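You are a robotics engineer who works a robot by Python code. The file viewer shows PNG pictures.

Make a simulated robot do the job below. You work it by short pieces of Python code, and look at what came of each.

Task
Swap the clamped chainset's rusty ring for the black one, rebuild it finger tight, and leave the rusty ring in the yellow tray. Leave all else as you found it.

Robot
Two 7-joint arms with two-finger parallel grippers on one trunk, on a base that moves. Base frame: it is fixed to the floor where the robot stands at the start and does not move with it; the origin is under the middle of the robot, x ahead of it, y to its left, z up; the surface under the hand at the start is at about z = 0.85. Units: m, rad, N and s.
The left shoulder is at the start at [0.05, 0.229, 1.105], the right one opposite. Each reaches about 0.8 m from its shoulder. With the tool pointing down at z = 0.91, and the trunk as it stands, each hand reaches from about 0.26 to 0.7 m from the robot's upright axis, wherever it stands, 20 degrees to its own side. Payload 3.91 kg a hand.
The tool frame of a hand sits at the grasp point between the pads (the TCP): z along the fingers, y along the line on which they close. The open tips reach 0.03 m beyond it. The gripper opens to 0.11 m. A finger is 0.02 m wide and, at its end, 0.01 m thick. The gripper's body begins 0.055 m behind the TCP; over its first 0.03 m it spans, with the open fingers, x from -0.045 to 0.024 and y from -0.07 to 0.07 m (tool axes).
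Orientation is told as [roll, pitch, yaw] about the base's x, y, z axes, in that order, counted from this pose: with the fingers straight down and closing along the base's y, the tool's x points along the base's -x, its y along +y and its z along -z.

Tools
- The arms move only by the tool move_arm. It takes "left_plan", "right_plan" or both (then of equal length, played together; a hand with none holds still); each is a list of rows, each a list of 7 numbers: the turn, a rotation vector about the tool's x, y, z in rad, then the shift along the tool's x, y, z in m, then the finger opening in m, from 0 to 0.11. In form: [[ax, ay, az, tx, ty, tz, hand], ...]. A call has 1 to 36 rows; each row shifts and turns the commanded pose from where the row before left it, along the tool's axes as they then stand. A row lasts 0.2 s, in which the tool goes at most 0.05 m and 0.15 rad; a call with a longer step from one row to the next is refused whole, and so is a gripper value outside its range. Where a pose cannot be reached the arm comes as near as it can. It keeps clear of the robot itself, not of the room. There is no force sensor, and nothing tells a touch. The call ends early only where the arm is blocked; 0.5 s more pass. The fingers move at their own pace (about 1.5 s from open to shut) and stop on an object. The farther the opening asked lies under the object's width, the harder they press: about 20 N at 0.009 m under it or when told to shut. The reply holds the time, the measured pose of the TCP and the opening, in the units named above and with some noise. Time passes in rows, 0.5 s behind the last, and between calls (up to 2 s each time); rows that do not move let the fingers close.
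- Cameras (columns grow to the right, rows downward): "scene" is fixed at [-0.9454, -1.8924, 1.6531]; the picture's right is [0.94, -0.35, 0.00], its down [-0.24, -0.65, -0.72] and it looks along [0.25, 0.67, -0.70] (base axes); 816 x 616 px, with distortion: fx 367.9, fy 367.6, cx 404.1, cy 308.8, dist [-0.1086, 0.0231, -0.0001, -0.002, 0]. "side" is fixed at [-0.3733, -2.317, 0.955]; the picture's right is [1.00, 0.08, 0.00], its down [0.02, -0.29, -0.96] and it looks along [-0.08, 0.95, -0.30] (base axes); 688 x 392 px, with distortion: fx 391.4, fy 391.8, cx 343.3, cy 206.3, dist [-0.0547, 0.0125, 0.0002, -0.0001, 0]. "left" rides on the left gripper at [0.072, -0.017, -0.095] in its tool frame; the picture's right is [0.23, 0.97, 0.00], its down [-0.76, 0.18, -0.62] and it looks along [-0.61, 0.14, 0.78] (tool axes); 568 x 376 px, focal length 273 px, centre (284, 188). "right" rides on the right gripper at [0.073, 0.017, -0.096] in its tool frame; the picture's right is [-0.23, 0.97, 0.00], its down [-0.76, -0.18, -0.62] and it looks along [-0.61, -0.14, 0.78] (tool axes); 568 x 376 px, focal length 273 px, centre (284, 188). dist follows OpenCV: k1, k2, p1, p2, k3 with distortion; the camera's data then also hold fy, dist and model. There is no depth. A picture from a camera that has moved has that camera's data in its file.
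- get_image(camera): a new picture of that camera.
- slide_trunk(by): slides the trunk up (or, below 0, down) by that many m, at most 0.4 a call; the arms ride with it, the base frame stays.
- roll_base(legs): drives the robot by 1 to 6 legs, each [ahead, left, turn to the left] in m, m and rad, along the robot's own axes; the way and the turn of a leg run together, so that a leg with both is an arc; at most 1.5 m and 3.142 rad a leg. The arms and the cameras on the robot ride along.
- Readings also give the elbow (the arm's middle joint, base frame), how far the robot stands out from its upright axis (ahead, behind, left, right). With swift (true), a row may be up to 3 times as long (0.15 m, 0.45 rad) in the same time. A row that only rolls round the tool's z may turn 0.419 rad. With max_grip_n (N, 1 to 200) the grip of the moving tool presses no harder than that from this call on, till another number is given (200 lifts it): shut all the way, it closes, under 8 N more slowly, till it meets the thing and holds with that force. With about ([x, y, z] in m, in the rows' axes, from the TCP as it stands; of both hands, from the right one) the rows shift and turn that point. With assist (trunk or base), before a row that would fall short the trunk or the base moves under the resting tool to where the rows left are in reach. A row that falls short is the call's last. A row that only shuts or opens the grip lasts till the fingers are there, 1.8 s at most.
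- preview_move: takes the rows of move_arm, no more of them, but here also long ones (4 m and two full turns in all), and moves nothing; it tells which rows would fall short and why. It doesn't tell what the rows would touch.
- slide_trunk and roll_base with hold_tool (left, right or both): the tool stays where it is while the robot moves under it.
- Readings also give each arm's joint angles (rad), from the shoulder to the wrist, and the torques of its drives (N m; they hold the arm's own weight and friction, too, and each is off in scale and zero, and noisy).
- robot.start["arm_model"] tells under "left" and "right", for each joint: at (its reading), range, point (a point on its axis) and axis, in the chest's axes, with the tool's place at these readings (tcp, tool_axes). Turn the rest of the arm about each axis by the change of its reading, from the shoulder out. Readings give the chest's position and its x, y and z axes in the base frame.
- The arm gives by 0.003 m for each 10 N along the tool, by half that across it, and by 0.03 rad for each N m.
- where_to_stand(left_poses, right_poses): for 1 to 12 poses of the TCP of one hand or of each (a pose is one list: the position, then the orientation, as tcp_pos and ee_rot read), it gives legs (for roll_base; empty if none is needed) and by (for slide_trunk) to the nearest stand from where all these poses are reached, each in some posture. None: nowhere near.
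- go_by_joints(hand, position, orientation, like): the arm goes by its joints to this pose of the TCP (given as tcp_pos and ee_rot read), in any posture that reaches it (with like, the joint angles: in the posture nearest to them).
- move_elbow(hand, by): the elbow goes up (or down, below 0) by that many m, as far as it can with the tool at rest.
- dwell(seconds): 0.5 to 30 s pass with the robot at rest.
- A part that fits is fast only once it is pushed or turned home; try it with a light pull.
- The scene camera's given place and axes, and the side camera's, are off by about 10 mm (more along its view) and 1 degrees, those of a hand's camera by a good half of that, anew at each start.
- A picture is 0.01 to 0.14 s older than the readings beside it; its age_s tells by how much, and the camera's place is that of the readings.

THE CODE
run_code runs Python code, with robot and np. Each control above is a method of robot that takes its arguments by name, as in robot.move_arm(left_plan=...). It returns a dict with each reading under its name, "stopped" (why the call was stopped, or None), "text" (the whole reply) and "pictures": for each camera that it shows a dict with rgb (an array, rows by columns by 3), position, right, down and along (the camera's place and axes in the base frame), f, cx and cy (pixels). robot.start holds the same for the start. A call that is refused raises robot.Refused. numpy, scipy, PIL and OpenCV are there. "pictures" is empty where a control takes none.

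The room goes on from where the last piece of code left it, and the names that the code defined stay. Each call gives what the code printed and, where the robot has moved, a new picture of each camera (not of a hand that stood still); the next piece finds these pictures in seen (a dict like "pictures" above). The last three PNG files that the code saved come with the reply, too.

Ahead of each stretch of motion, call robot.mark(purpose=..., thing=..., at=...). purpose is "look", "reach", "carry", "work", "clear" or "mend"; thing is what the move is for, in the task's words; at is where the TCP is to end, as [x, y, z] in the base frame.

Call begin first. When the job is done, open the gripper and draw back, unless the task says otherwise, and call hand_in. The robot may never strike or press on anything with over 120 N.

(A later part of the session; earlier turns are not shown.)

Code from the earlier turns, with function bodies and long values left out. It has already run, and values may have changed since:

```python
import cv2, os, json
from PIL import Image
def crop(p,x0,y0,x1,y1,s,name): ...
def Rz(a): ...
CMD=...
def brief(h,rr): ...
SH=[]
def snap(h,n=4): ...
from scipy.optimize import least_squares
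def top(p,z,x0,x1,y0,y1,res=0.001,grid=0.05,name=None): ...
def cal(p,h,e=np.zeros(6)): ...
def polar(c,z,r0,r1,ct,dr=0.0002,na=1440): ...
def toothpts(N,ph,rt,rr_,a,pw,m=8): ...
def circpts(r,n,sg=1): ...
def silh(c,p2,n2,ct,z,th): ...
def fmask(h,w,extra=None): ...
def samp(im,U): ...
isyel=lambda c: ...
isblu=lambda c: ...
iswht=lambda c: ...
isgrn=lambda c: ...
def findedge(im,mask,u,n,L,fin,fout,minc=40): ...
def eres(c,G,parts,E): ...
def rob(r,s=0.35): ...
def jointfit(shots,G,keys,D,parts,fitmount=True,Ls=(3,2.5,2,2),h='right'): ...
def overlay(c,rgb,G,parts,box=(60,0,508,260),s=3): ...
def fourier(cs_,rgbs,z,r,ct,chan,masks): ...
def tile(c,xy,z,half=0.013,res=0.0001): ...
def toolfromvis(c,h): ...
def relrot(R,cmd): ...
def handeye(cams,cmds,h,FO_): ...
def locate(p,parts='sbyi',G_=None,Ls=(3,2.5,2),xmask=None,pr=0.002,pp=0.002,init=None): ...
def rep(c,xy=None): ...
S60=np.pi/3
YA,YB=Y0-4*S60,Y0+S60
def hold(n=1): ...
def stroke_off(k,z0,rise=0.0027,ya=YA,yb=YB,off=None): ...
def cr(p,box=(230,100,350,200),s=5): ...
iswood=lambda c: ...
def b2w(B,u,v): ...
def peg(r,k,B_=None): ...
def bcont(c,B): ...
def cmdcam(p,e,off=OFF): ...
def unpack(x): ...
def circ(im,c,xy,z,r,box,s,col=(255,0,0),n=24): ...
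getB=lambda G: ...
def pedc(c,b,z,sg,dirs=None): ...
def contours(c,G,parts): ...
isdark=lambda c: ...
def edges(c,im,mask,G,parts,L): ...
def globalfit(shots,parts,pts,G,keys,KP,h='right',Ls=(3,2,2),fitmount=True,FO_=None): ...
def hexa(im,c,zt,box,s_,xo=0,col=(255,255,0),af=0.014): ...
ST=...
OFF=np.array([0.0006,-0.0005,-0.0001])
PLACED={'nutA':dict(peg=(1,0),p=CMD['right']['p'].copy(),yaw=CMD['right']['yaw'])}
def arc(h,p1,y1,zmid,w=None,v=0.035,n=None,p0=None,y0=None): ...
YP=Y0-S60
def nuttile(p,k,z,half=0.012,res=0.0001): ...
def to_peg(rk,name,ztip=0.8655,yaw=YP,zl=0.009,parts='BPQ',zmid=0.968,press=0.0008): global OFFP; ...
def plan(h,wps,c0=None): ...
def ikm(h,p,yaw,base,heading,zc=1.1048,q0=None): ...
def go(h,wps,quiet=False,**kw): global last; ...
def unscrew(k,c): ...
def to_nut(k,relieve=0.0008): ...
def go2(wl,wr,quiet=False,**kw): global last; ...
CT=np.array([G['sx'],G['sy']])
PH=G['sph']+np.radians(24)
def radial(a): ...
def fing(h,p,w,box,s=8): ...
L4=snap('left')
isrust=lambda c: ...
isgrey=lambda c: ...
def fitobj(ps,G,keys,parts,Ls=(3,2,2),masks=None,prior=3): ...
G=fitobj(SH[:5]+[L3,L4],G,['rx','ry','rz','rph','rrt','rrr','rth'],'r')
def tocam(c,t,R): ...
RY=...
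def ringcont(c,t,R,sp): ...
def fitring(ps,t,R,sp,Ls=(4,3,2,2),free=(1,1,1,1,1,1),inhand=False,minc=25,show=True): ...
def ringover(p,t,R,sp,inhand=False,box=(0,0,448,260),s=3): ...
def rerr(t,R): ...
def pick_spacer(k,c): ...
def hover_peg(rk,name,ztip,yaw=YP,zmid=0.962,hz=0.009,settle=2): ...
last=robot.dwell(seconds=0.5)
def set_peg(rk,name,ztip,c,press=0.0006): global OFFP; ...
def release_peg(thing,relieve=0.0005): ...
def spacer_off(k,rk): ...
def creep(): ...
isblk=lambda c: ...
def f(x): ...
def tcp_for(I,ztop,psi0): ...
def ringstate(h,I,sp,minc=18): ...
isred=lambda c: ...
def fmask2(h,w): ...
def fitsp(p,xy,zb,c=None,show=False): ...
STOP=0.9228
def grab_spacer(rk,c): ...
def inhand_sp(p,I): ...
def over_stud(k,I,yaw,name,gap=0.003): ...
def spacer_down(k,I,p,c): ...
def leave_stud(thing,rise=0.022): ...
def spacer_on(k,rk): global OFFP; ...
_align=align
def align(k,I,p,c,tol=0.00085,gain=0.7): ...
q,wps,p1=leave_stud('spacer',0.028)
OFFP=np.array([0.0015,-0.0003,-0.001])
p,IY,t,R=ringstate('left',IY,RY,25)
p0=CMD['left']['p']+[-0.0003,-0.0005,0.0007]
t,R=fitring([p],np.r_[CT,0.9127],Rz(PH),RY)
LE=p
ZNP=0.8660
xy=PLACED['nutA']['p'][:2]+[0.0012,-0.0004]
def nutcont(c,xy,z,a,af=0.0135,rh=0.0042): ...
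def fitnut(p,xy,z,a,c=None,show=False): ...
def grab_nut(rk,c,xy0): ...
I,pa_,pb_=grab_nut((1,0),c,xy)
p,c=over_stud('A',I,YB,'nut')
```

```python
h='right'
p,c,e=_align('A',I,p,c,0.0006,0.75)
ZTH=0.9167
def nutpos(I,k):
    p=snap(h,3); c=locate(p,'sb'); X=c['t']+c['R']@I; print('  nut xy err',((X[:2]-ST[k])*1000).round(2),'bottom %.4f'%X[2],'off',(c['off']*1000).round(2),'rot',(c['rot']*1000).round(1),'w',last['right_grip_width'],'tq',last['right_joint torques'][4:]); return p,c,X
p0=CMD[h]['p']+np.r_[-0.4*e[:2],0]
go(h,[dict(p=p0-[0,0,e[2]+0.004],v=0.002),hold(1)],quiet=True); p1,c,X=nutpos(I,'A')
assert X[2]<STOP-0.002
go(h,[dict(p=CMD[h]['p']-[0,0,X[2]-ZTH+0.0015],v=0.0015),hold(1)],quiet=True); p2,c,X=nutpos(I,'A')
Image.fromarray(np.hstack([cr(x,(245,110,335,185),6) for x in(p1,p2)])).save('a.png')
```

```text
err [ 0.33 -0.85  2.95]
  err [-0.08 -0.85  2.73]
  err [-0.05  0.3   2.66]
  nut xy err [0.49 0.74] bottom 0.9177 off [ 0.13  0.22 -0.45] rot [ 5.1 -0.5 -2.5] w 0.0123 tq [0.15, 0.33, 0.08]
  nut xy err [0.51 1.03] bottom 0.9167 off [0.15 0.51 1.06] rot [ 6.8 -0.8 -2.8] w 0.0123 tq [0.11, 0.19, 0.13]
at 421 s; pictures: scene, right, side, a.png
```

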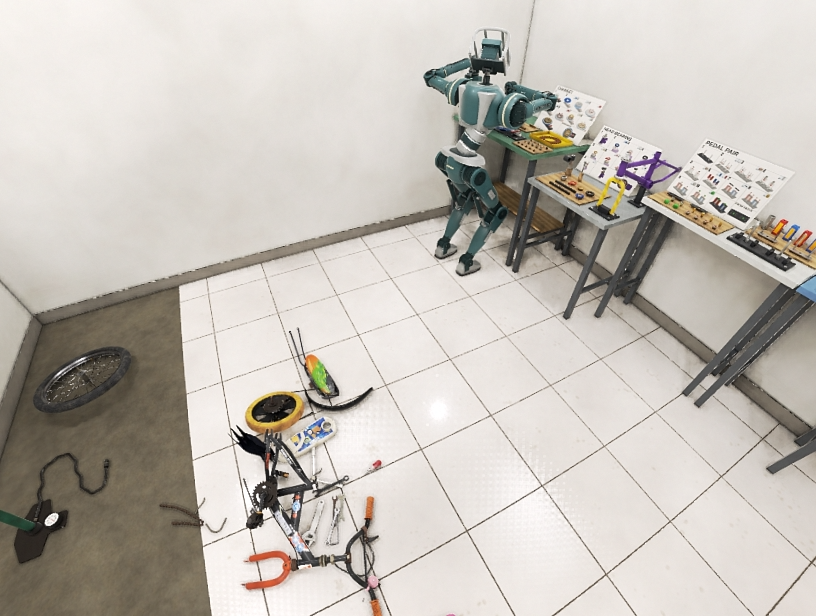

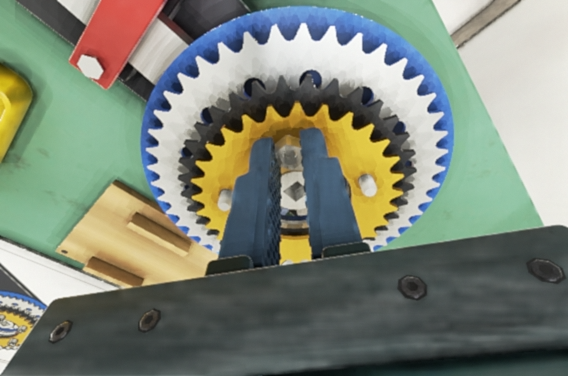

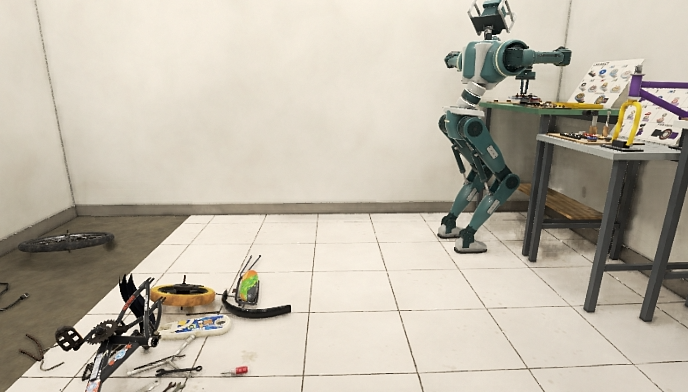

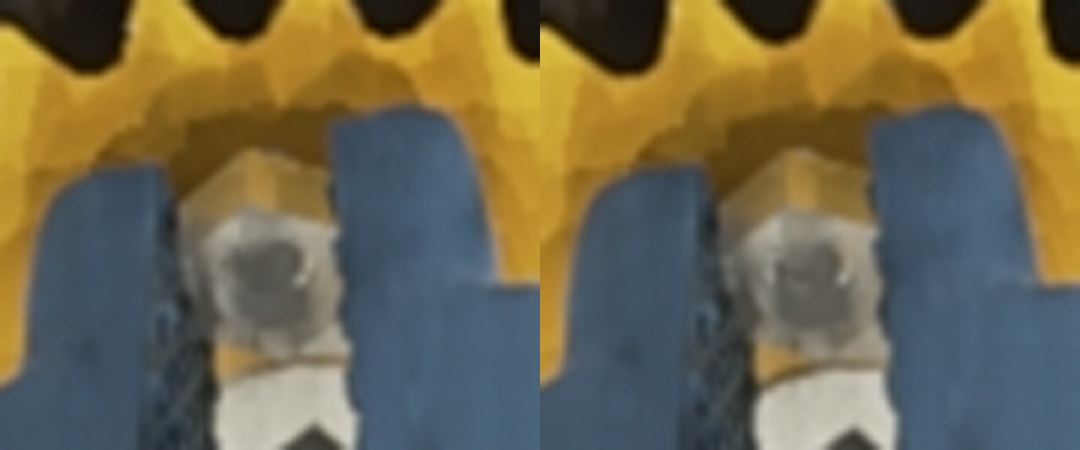

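```python
robot.mark(purpose="work",thing="nut on the chainset: screw on",at=[*ST['A'],0.9445])
OFF[:]=[-0.0002,0.0001,0.0]
print((CMD[h]['p'][:2]-ST['A'])*1000)
go(h,[dict(yaw=YB-0.25,n=1),dict(yaw=YA,p=np.r_[ST['A']-OFF[:2],CMD[h]['p'][2]-0.0005]),hold(1)],quiet=True); p1,c,X=nutpos(I,'A')
Image.fromarray(cr(p1,(245,110,335,185),6)).save('a.png')
```

```text
[0.2521 0.2669]
  nut xy err [-0.45  0.83] bottom 0.9156 off [-0.46  0.7   0.47] rot [ 2.5  1.3 -1.3] w 0.0123 tq [-0.23, 0.33, 0.04]
at 424 s; pictures: scene, right, side, a.png
```

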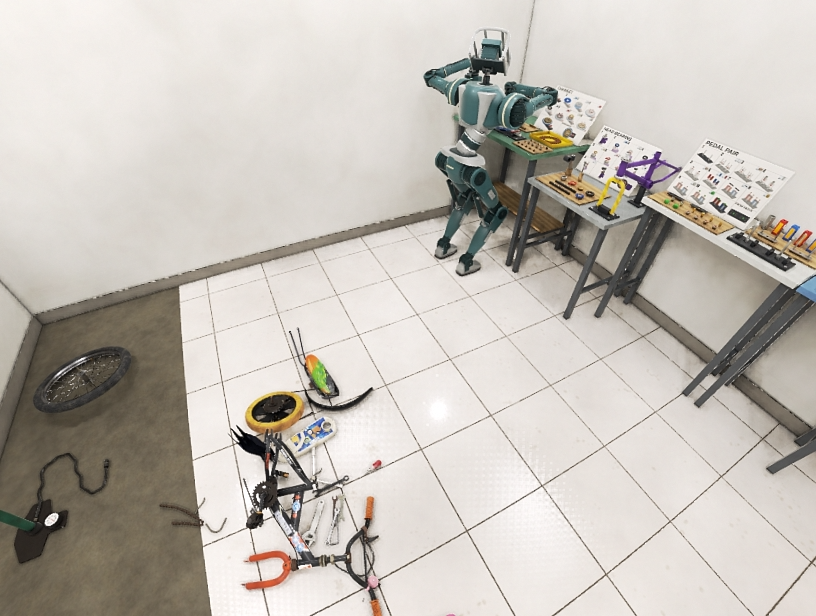

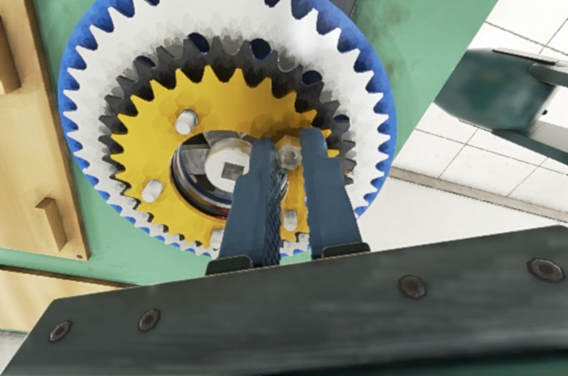

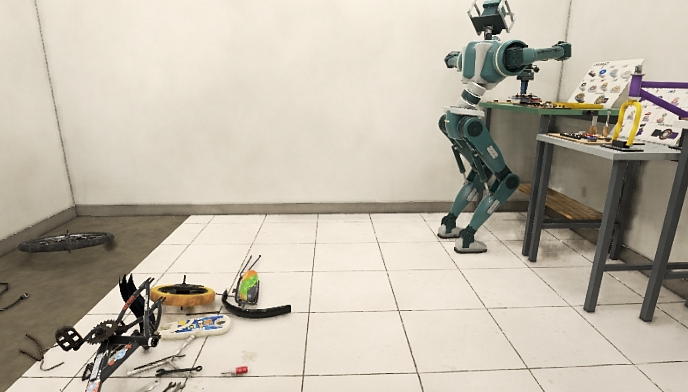

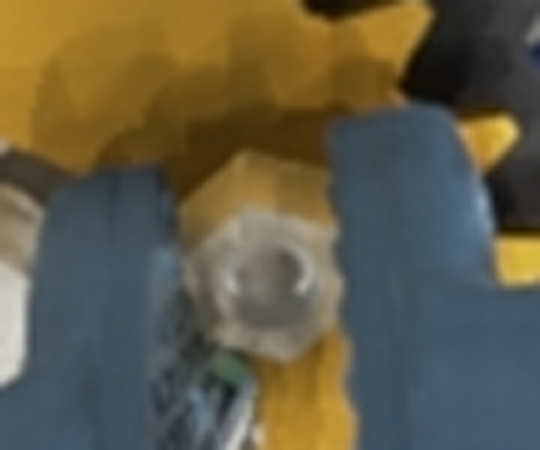

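```python
GH=0.0028
def stroke_on(k,zb,ya=YB,yb=YA,tail=None):
    h='right'; z=zb+GH+0.03; dz=(ya-yb)/(2*np.pi)*0.001
    go(h,[dict(w=0.021),dict(yaw=ya,p=np.r_[ST[k],z]-OFF),hold(2),dict(w=0.003),dict(yaw=yb,p=np.r_[ST[k],z-dz]-OFF)]+(tail or [])+[hold(1)],quiet=True)
    p=snap(h,3); c=locate(p,'sb'); rep(c,ST[k]); print('   w',last['right_grip_width'],'tq',last['right_joint torques'][4:],'yaw',last['right_ee_rot'][2]); return p,c
OFF[:]=[-0.0002,-0.0002,0.0]
ps=[p1]
for i in range(3):
    p,c=stroke_on('A',0.9158-0.00083*i); ps.append(p); OFF[2]=0.5*(OFF[2]+c['off'][2])
    assert last['right_grip_width']<0.0128
Image.fromarray(np.hstack([nuttile(q,'A',0.9237-0.00083*j,res=0.00007) for j,q in enumerate(ps)])).save('a.png')
```

```text
tip [0.5375 0.2428 0.9168] off [ 0.19 -0.43 -0.93] rot [-0.2 -0.3 -3.3] n [227, 52] med 0.11 err [ 0.35 -0.23]
   w 0.0123 tq [-0.16, -0.01, -0.01] yaw 2.209
tip [0.5376 0.2427 0.9177] off [ 0.29 -0.57  0.29] rot [-0.6  1.8 -0.8] n [227, 51] med 0.11 err [ 0.45 -0.37]
   w 0.0123 tq [-0.08, -0.02, 0.12] yaw 2.211
tip [0.5373 0.2431 0.9168] off [ 0.01 -0.13  0.62] rot [ 2.5 -3.1 -5.1] n [229, 53] med 0.10 err [0.17 0.07]
   w 0.0123 tq [0.03, 0.58, 0.09] yaw 2.206
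at 446 s; pictures: scene, side, a.png
```

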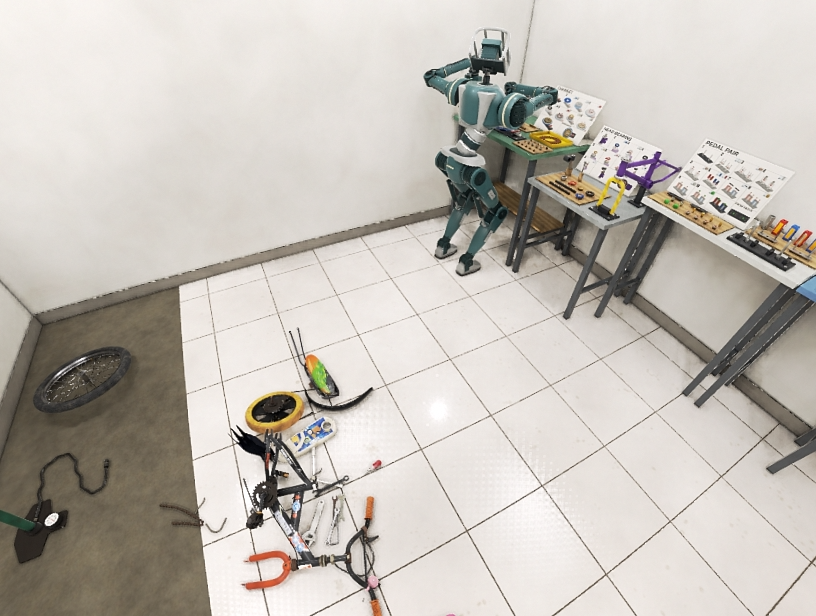

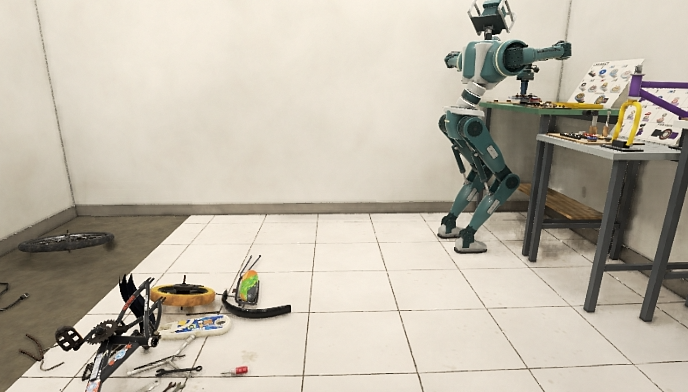

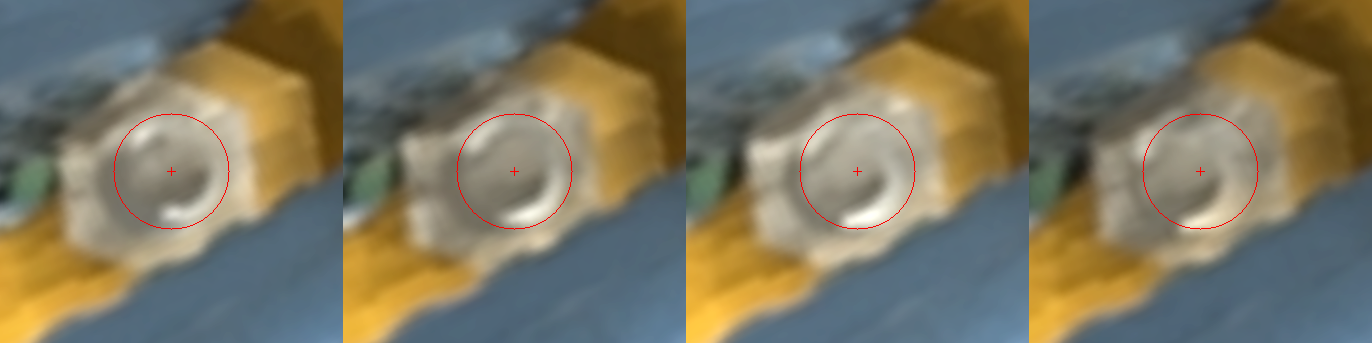

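```python
p,c=stroke_on('A',0.9133,yb=YB-np.radians(180))
def creep_tight(k,step=np.radians(15),lim=YA-0.2,w0=None):
    h='right'; w0=w0 or last['right_grip_width']; out=[]
    while CMD[h]['yaw']-step>lim:
        go(h,[dict(yaw=CMD[h]['yaw']-step)],quiet=True); tq=last['right_joint torques'][6]; w=last['right_grip_width']
        lag=(last['right_ee_rot'][2]-CMD[h]['yaw']+np.pi)%(2*np.pi)-np.pi
        print('  turned %.0f deg  tq7 %.2f  w %.4f lag %.3f'%(np.degrees(YB-CMD[h]['yaw']),tq,w,lag))
        if w>w0+0.0006 or abs(tq)>0.24: return True
    return False
print(creep_tight('A')); p=snap(h); c=locate(p,'sb'); rep(c,ST['A']); Image.fromarray(cr(p,(245,110,335,185),8)).save('a.png')
```

```text
tip [0.5377 0.2439 0.9165] off [0.36 0.62 1.11] rot [-1.7 -4.8 -4.7] n [165, 26] med 0.08 err [0.52 0.81]
   w 0.0123 tq [-0.19, -0.1, -0.03] yaw -1.98
  turned 195 deg  tq7 0.08  w 0.0123 lag -0.005
  turned 210 deg  tq7 0.09  w 0.0123 lag -0.004
  turned 225 deg  tq7 0.09  w 0.0123 lag -0.005
  turned 240 deg  tq7 0.19  w 0.0123 lag 0.003
  turned 255 deg  tq7 0.27  w 0.0124 lag 0.001
True
tip [0.538  0.243  0.9162] off [ 0.67 -0.24  0.83] rot [-2.7 -1.6  1.8] n [181, 44] med 0.13 err [ 0.83 -0.04]
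at 456 s; pictures: scene, right, side, a.png
```

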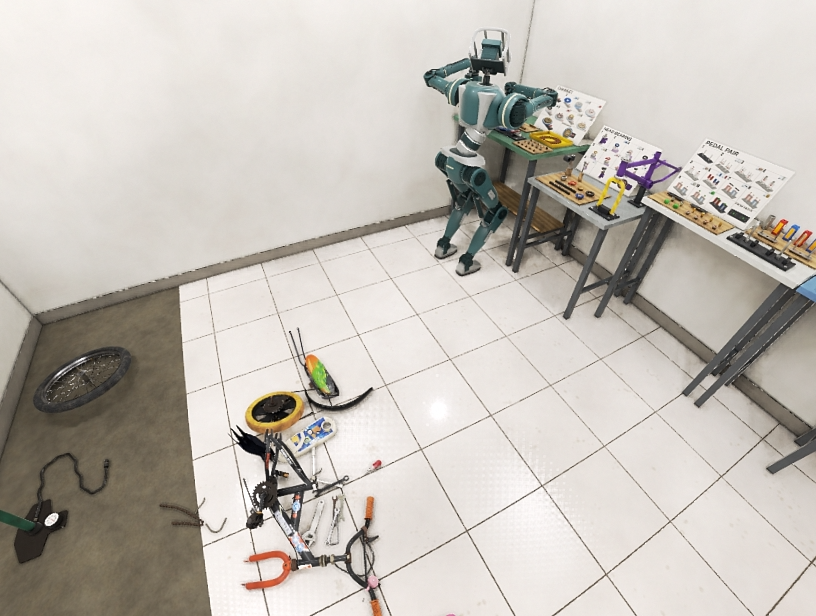

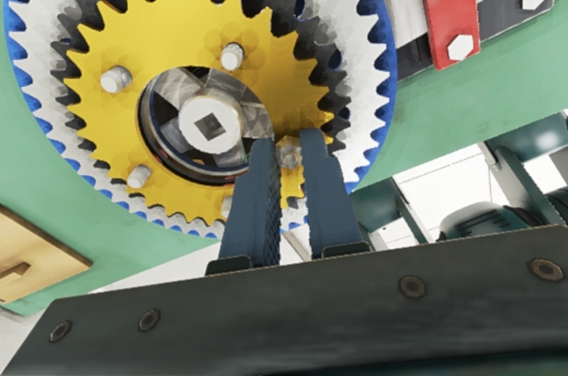

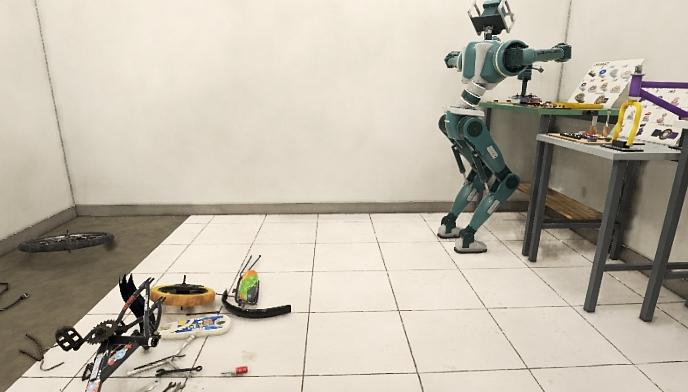

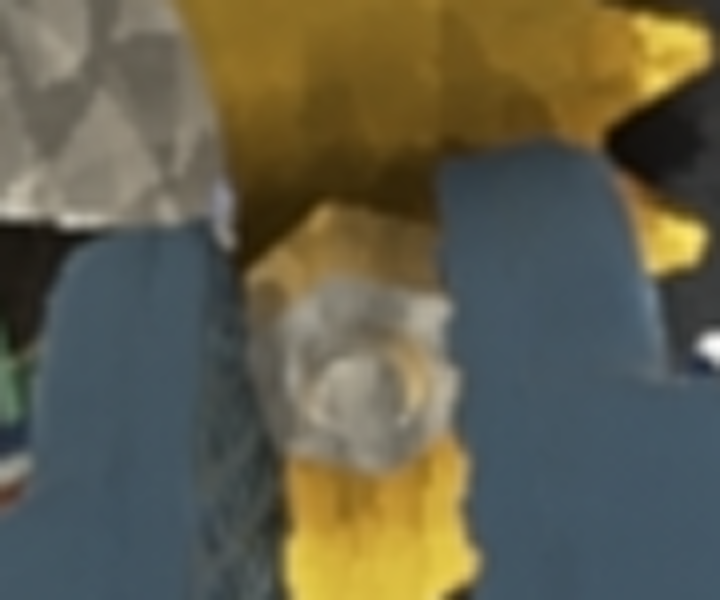

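```python
def snug(k,step=np.radians(8),w0=0.0123,tmax=0.47,nmax=8):
    h='right'
    for i in range(nmax):
        go(h,[dict(yaw=CMD[h]['yaw']-step)],quiet=True); tq=last['right_joint torques'][6]; w=last['right_grip_width']
        lag=(last['right_ee_rot'][2]-CMD[h]['yaw']+np.pi)%(2*np.pi)-np.pi
        print('  turned %.0f deg  tq7 %.2f  w %.4f lag %.3f'%(np.degrees(YB-CMD[h]['yaw']),tq,w,lag))
        if w>w0+0.0005 or tq>tmax: return True
    return False
print(snug('A',nmax=5)); p=snap(h); c=locate(p,'sb'); rep(c,ST['A']); Image.fromarray(cr(p,(245,110,335,185),8)).save('a.png')
```

```text
turned 263 deg  tq7 0.27  w 0.0124 lag -0.001
  turned 271 deg  tq7 0.26  w 0.0134 lag 0.003
True
tip [0.5378 0.2429 0.9161] off [ 0.53 -0.32  0.73] rot [-1.7 -0.6  2.5] n [197, 52] med 0.11 err [ 0.69 -0.12]
at 457 s; pictures: scene, right, side, a.png
```

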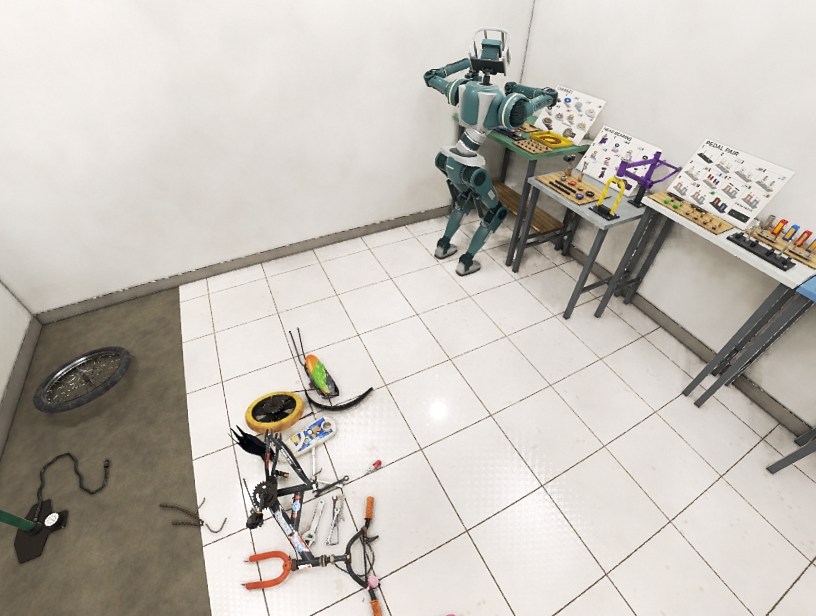

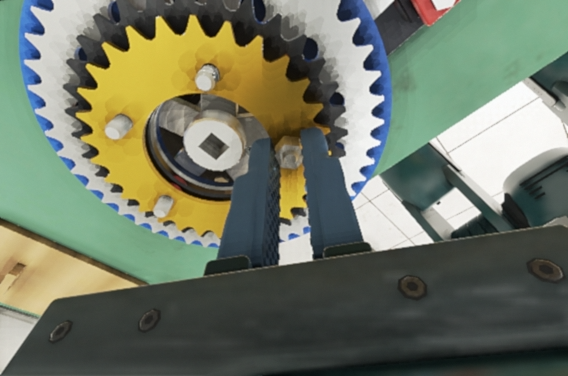

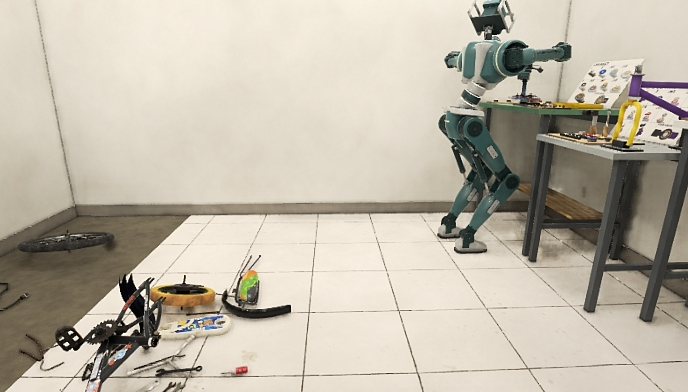

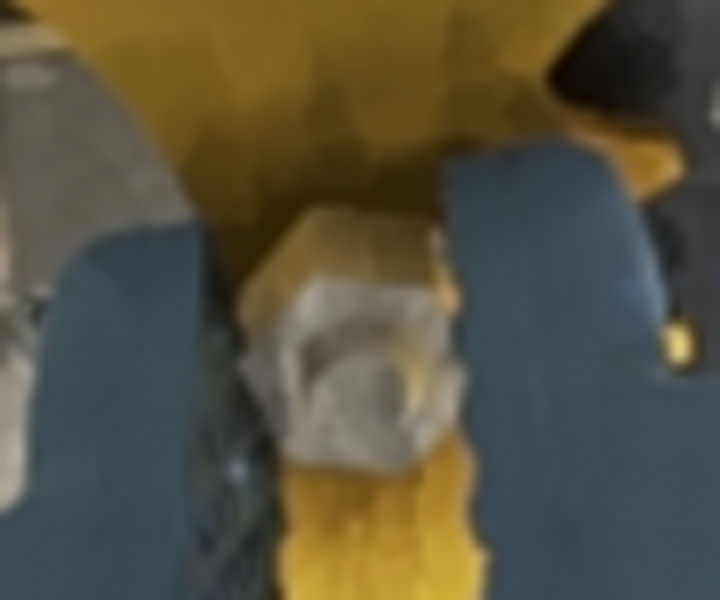

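```python
h='right'
from PIL import Image
p=snap(h); Image.fromarray(p['rgb']).resize((1136,752),Image.LANCZOS).save('r.png')
s=robot.get_image(camera='scene')['pictures']['scene']; Image.fromarray(s['rgb']).save('s.png')
print([peg(1,k) for k in range(5)])
```

```text
[array([0.5692, 0.0361]), array([0.5733, 0.    ]), array([ 0.5775, -0.036 ]), array([ 0.5817, -0.072 ]), array([ 0.5859, -0.1081])]
at 457 s; pictures: r.png, s.png
```

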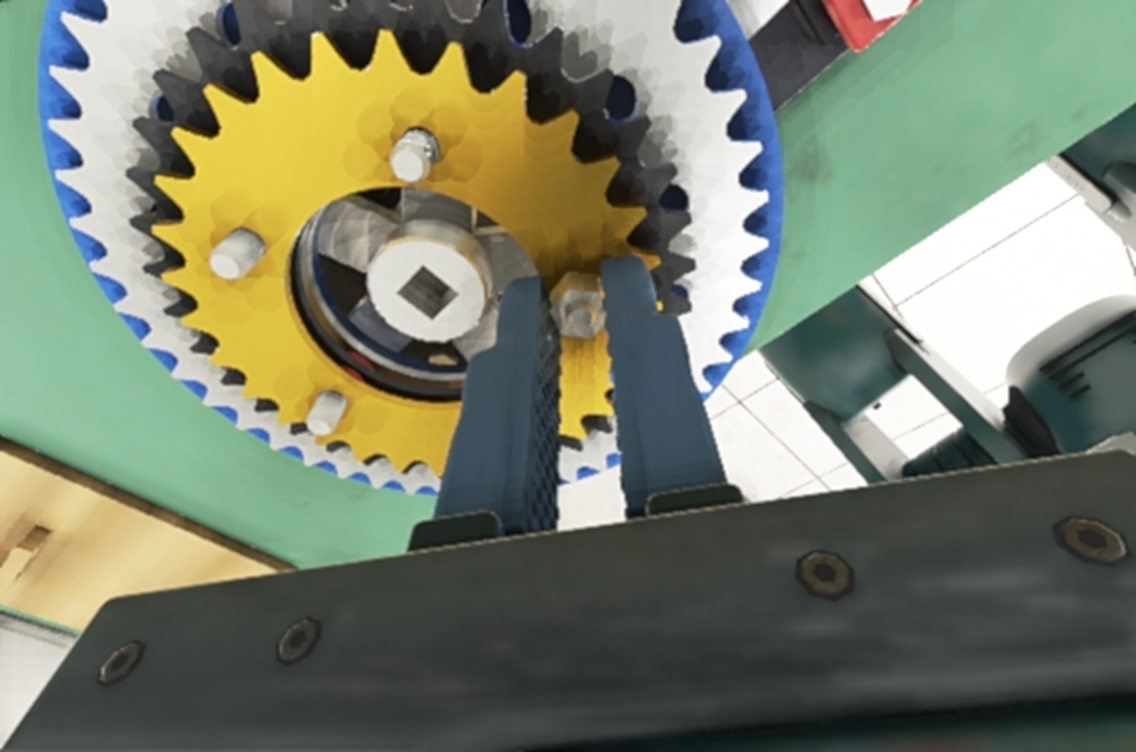

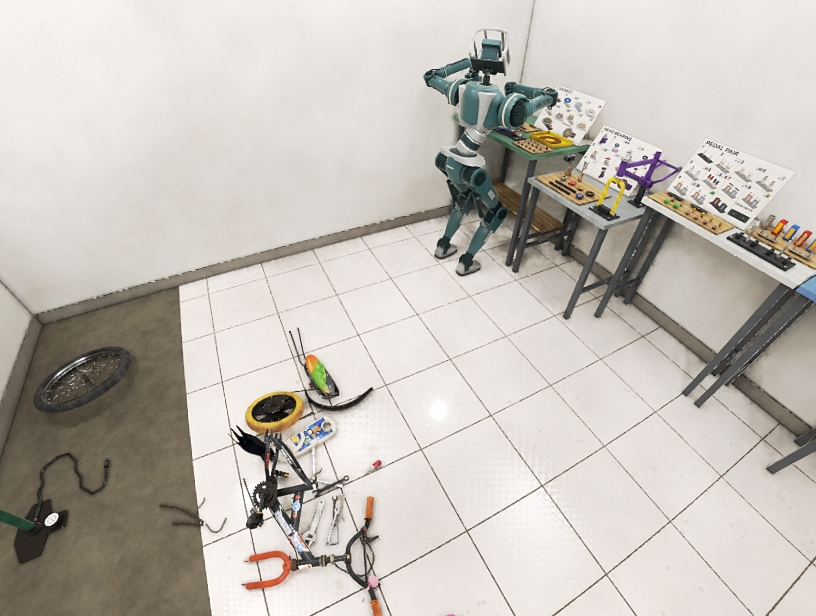

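```python
def to_nut(name):
    global q
    rk=PLACED[name]['peg']; xy=0.5*(PLACED[name]['tip'][:2]+peg(*rk))
    q,wps,p1=leave_stud('nut')
    robot.mark(purpose="reach",thing="next nut on its peg",at=[*xy,ZNP+0.03])
    go(h,wps+arc(h,np.r_[xy,0.915]-OFFP,YP,0.966,p0=p1)+[dict(p=np.r_[xy,ZNP+0.03]-OFFP,v=0.005),hold(1)],quiet=True)
    p=snap(h); c=locate(p,'BPQ'); rep(c,xy); return rk,xy,p,c
rk,xy,p,c=to_nut('nut D')
xy1,a,n,x=fitnut(p,xy,0.8717,YP,show=True); print(xy1,xy,a-YP,n,x)
Image.fromarray(p['dbg']).save('a.png'); Image.fromarray(cr(q,(230,100,350,200),5)).save('b.png')
```

```text
tip [ 0.5785 -0.0366  0.8659] off [ 2.29 -1.09 -1.01] rot [ 3.4 -3.6 -0.6] n [57, 37, 31] med 0.16 err [ 0.74 -0.79]
[ 0.578  -0.0357] [ 0.5778 -0.0358] -0.00891000470506087 48 [ 0.1923  0.0264 -0.1782  0.0923  0.0182]
at 463 s; pictures: scene, right, side, a.png, b.png
```

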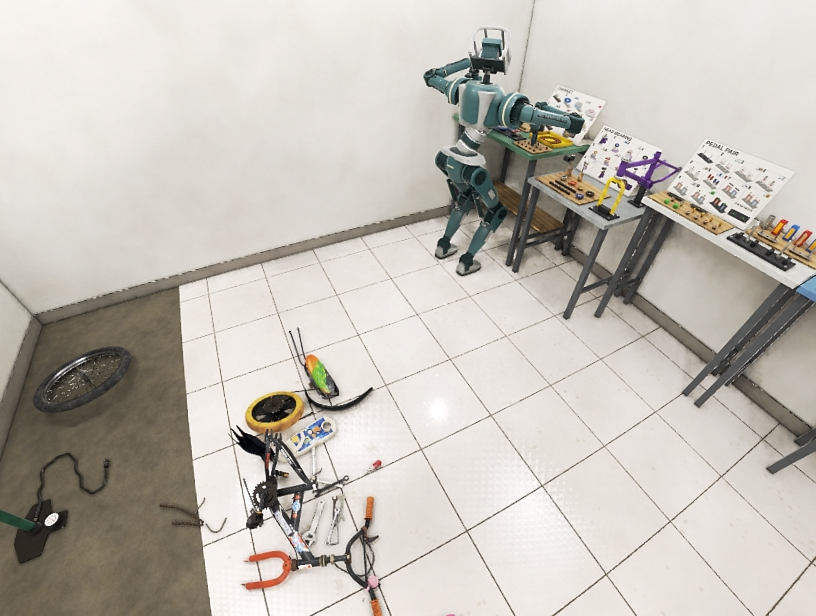

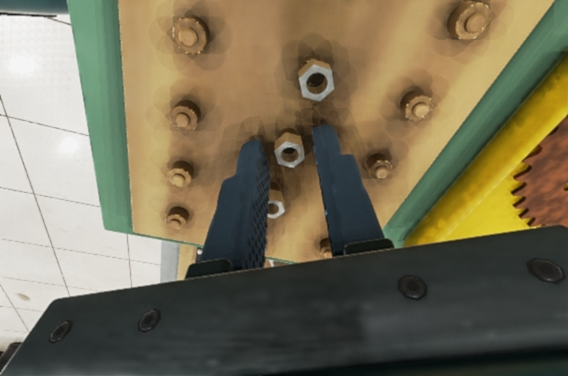

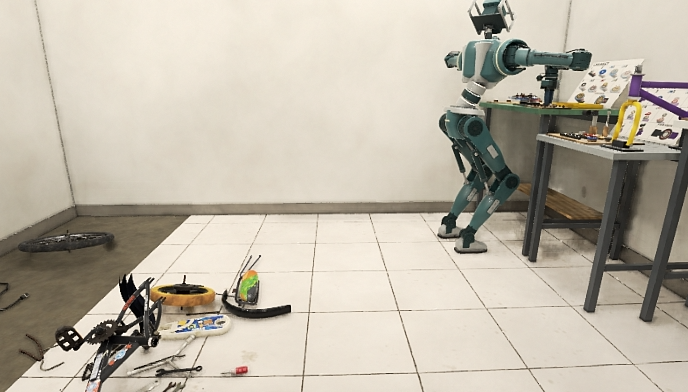

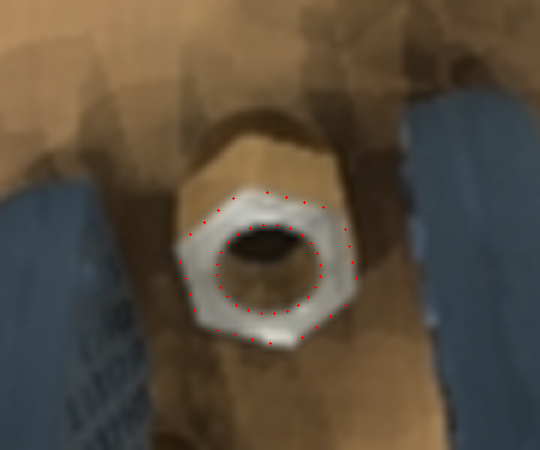

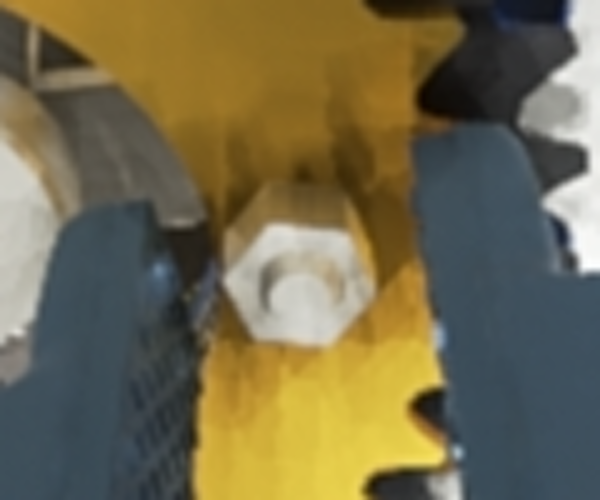

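```python
k='D'
I,pa_,pb_=grab_nut(rk,c,xy)
OFF[:]=[-0.0004,0.0001,0.0001]
p,c=over_stud(k,I,YB,'nut'); rep(c)
e=c['t']+c['R']@I-np.r_[ST[k],STOP]; print('err',(e*1000).round(2))
Image.fromarray(pb_['dbg']).save('a.png'); Image.fromarray(cr(p,(230,100,350,200),5)).save('b.png')
```

```text
before close [ 0.54 -0.82 -0.05] hex -0.009 48 [ 0.19  0.03 -0.18  0.09  0.02]
in hand [ 0.2   0.22 32.15] [ 0.38 -0.25 32.15] 23 0.0126
tip [0.5976 0.2998 0.9292] off [-0.77  0.61  1.33] rot [-1.2  2.1  1. ] n [163, 46] med 0.09
err [-0.39  0.5   4.23]
at 469 s; pictures: scene, right, side, a.png, b.png
```

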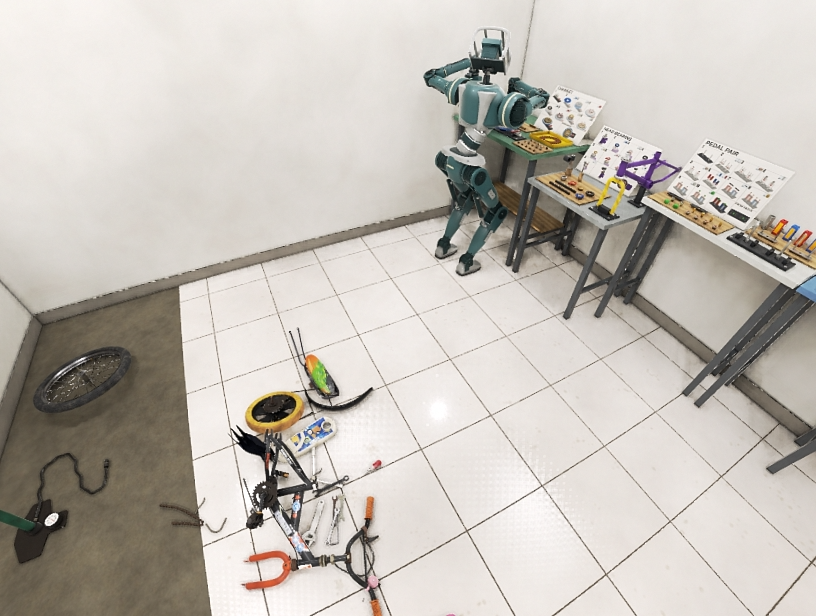

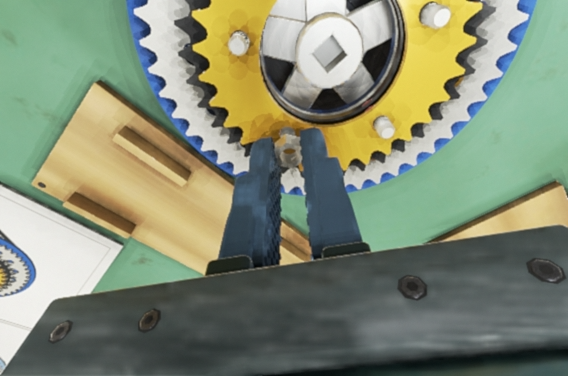

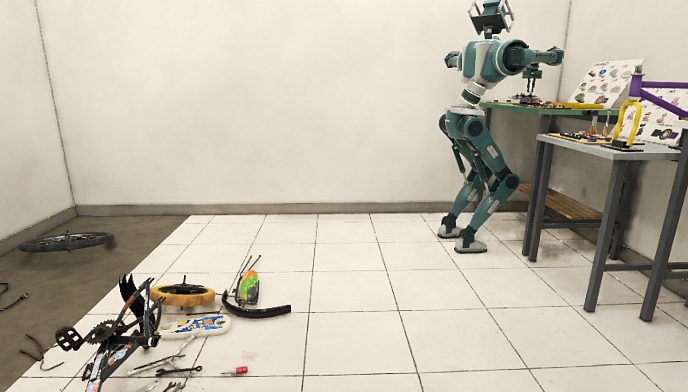

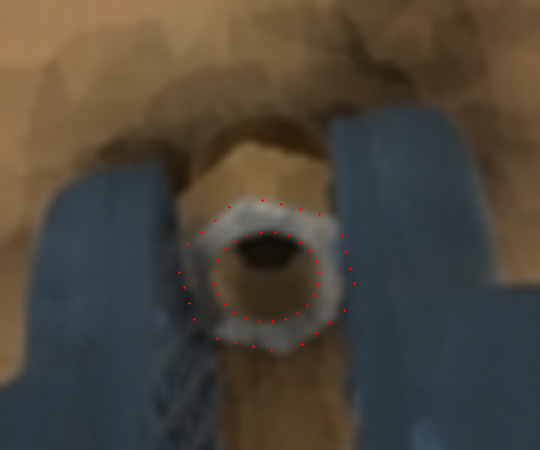

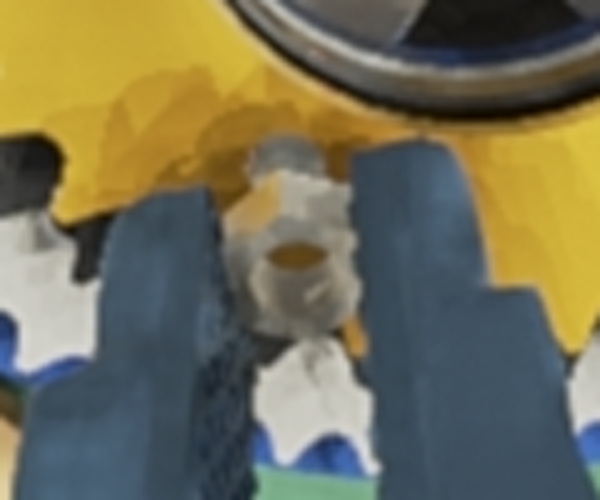

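```python
def lower_nut(k,I,e):
    p0=CMD[h]['p'].copy(); d=np.r_[-0.6*e[:2],0]
    go(h,[dict(p=p0+d-[0,0,max(0.001,e[2]-0.002)],n=1),dict(p=p0+d-[0,0,e[2]+0.004],v=0.002),hold(1)],quiet=True)
    return nutpos(I,k)
p,c,X=lower_nut(k,I,e)
Image.fromarray(cr(p,(230,100,350,200),5)).save('b.png')
```

```text
nut xy err [0.29 0.5 ] bottom 0.9174 off [-0.27  0.92 -0.12] rot [-1.3  3.9 -0.4] w 0.0126 tq [0.07, 0.17, 0.04]
at 470 s; pictures: scene, right, side, b.png
```

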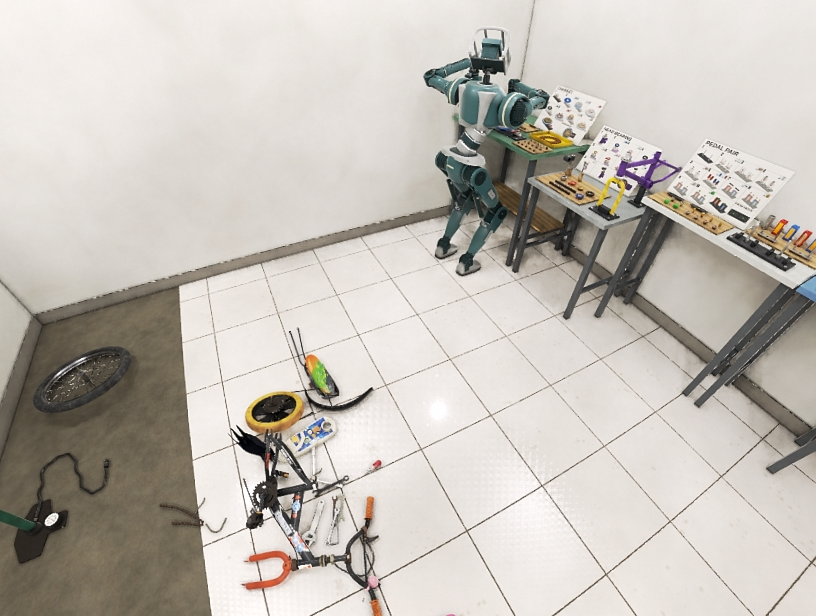

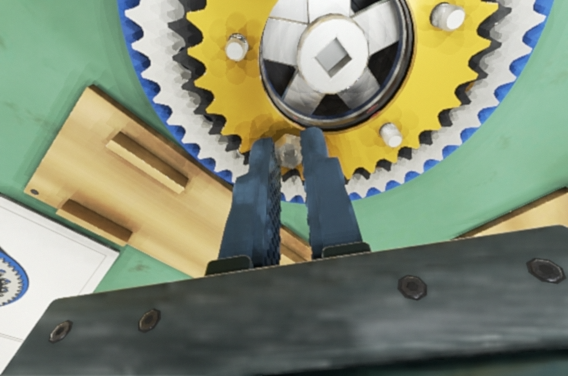

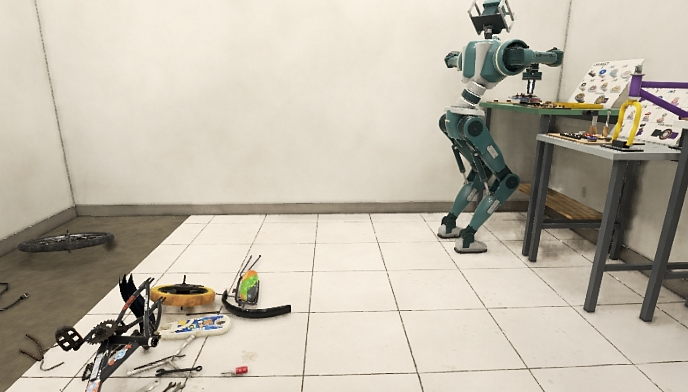

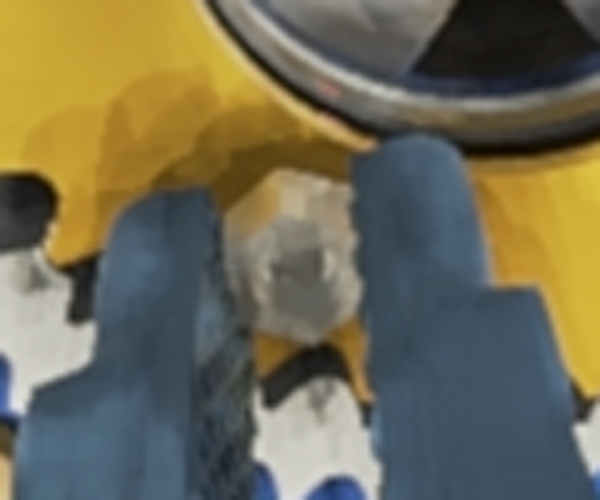

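```python
def first_stroke(k,I,X):
    go(h,[dict(p=CMD[h]['p']-[0,0,X[2]-ZTH+0.0015],v=0.0015),hold(1)],quiet=True)
    p,c,X=nutpos(I,k)
    robot.mark(purpose="work",thing="nut, screwed onto its stud",at=[*ST[k],0.945])
    z=CMD[h]['p'][2]
    go(h,[dict(yaw=YB-0.25,n=1),dict(yaw=YA,p=np.r_[ST[k]-OFF[:2],z-0.0005]),hold(1)],quiet=True)
    return nutpos(I,k)
OFF[:]=[-0.0002,0.0002,0.0002]
p,c,X=first_stroke(k,I,X)
Image.fromarray(cr(p,(230,100,350,200),5)).save('b.png')
```

```text
nut xy err [0.27 0.55] bottom 0.9174 off [-0.3   0.96  2.06] rot [ 0.3  3.7 -0. ] w 0.0126 tq [-0.05, 0.63, -0.01]
  nut xy err [-0.45  0.35] bottom 0.9162 off [-0.8   0.84  1.38] rot [3.  2.2 3.5] w 0.0126 tq [-0.53, 0.29, 0.04]
at 474 s; pictures: scene, right, side, b.png
```

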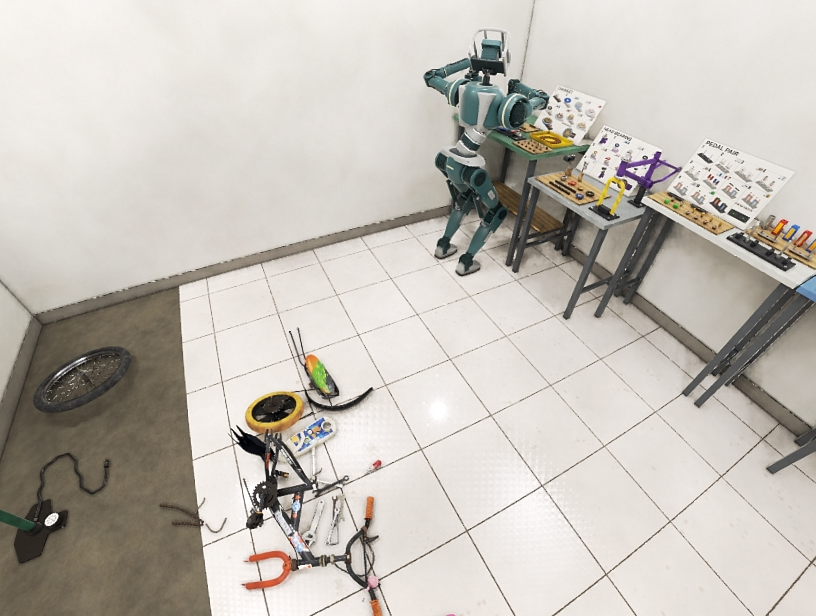

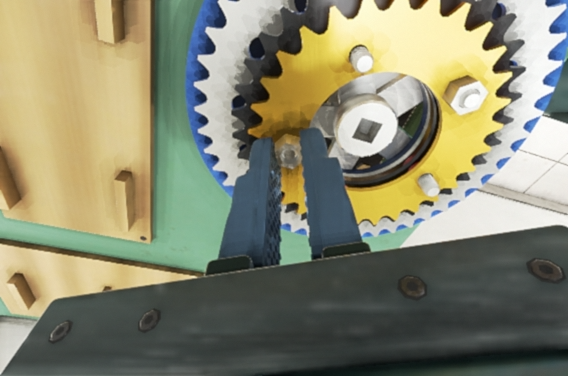

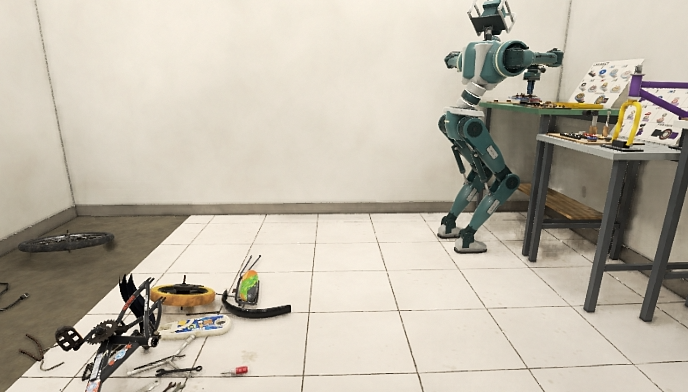

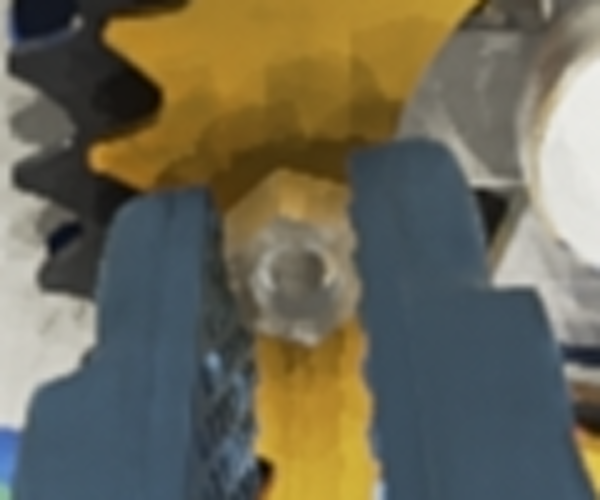

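```python
def run_down(k):
    for i in range(3):
        p,c=stroke_on(k,0.9158-0.00083*i)
        OFF[2]=0.5*OFF[2]+0.5*np.clip(c['off'][2],-0.001,0.001)
        if last['right_grip_width']>0.0133 or abs(last['right_joint torques'][6])>0.22: print('resists'); break
    return p,c
OFF[:]=[-0.0004,0.0004,0.0002]
p,c=run_down(k)
Image.fromarray(cr(p,(230,100,350,200),5)).save('b.png')
```

```text
tip [0.5978 0.2988 0.9173] off [-0.39  0.19 -0.23] rot [0.1 0.1 2.7] n [172, 28] med 0.08 err [-0.02 -0.24]
   w 0.0126 tq [-0.46, 0.19, -0.01] yaw 2.208
tip [0.5982 0.2983 0.9167] off [-0.01 -0.23 -0.22] rot [-0.3 -2.9  1.1] n [171, 28] med 0.09 err [ 0.37 -0.66]
   w 0.0126 tq [-0.12, 0.02, -0.01] yaw 2.209
tip [0.5983 0.2983 0.9156] off [ 0.05 -0.32 -0.61] rot [-0.5 -3.7  6.9] n [168, 28] med 0.08 err [ 0.43 -0.75]
   w 0.0126 tq [-0.13, 0.02, 0.05] yaw 2.209
at 495 s; pictures: scene, side, b.png
```

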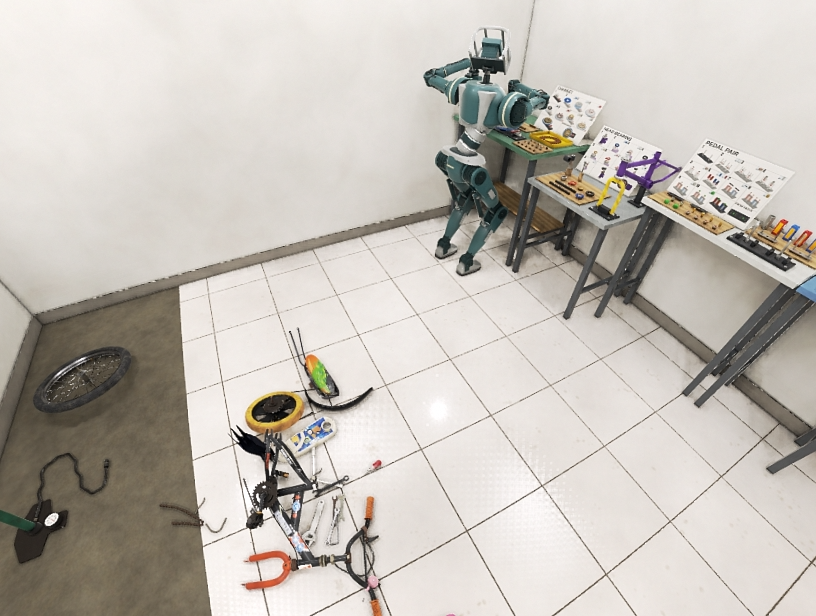

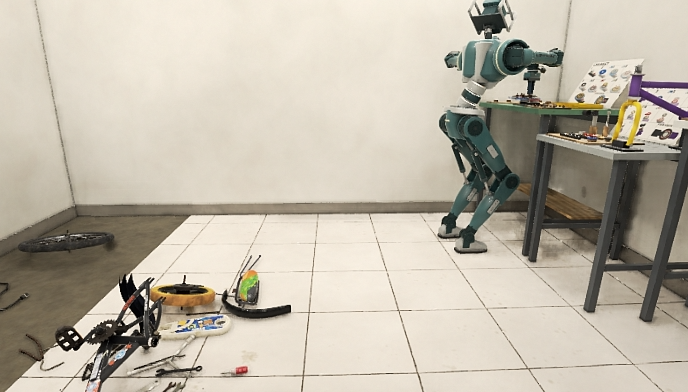

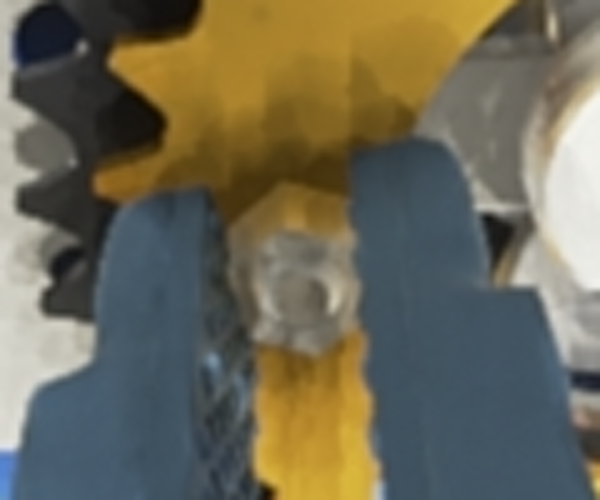

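```python
OFF[:]=[-0.0001,-0.0001,-0.0002]
p,c=stroke_on(k,0.9133,yb=YB-np.radians(235))
w0=last['right_grip_width']; print(w0)
ok=snug(k,np.radians(12),w0=0.0126,nmax=5); print(ok)
p=snap(h); Image.fromarray(cr(p,(230,100,350,200),5)).save('b.png')
```

```text
tip [0.5975 0.2987 0.916 ] off [-0.37 -0.49  0.34] rot [-3.  -1.2  2.7] n [248, 62] med 0.12 err [-0.29 -0.35]
   w 0.0126 tq [-0.46, -0.37, 0.19] yaw -2.938
0.0126
  turned 247 deg  tq7 0.17  w 0.0126 lag 0.003
  turned 259 deg  tq7 0.29  w 0.0123 lag 0.007
  turned 271 deg  tq7 0.24  w 0.0135 lag 0.002
True
at 503 s; pictures: scene, right, side, b.png
```

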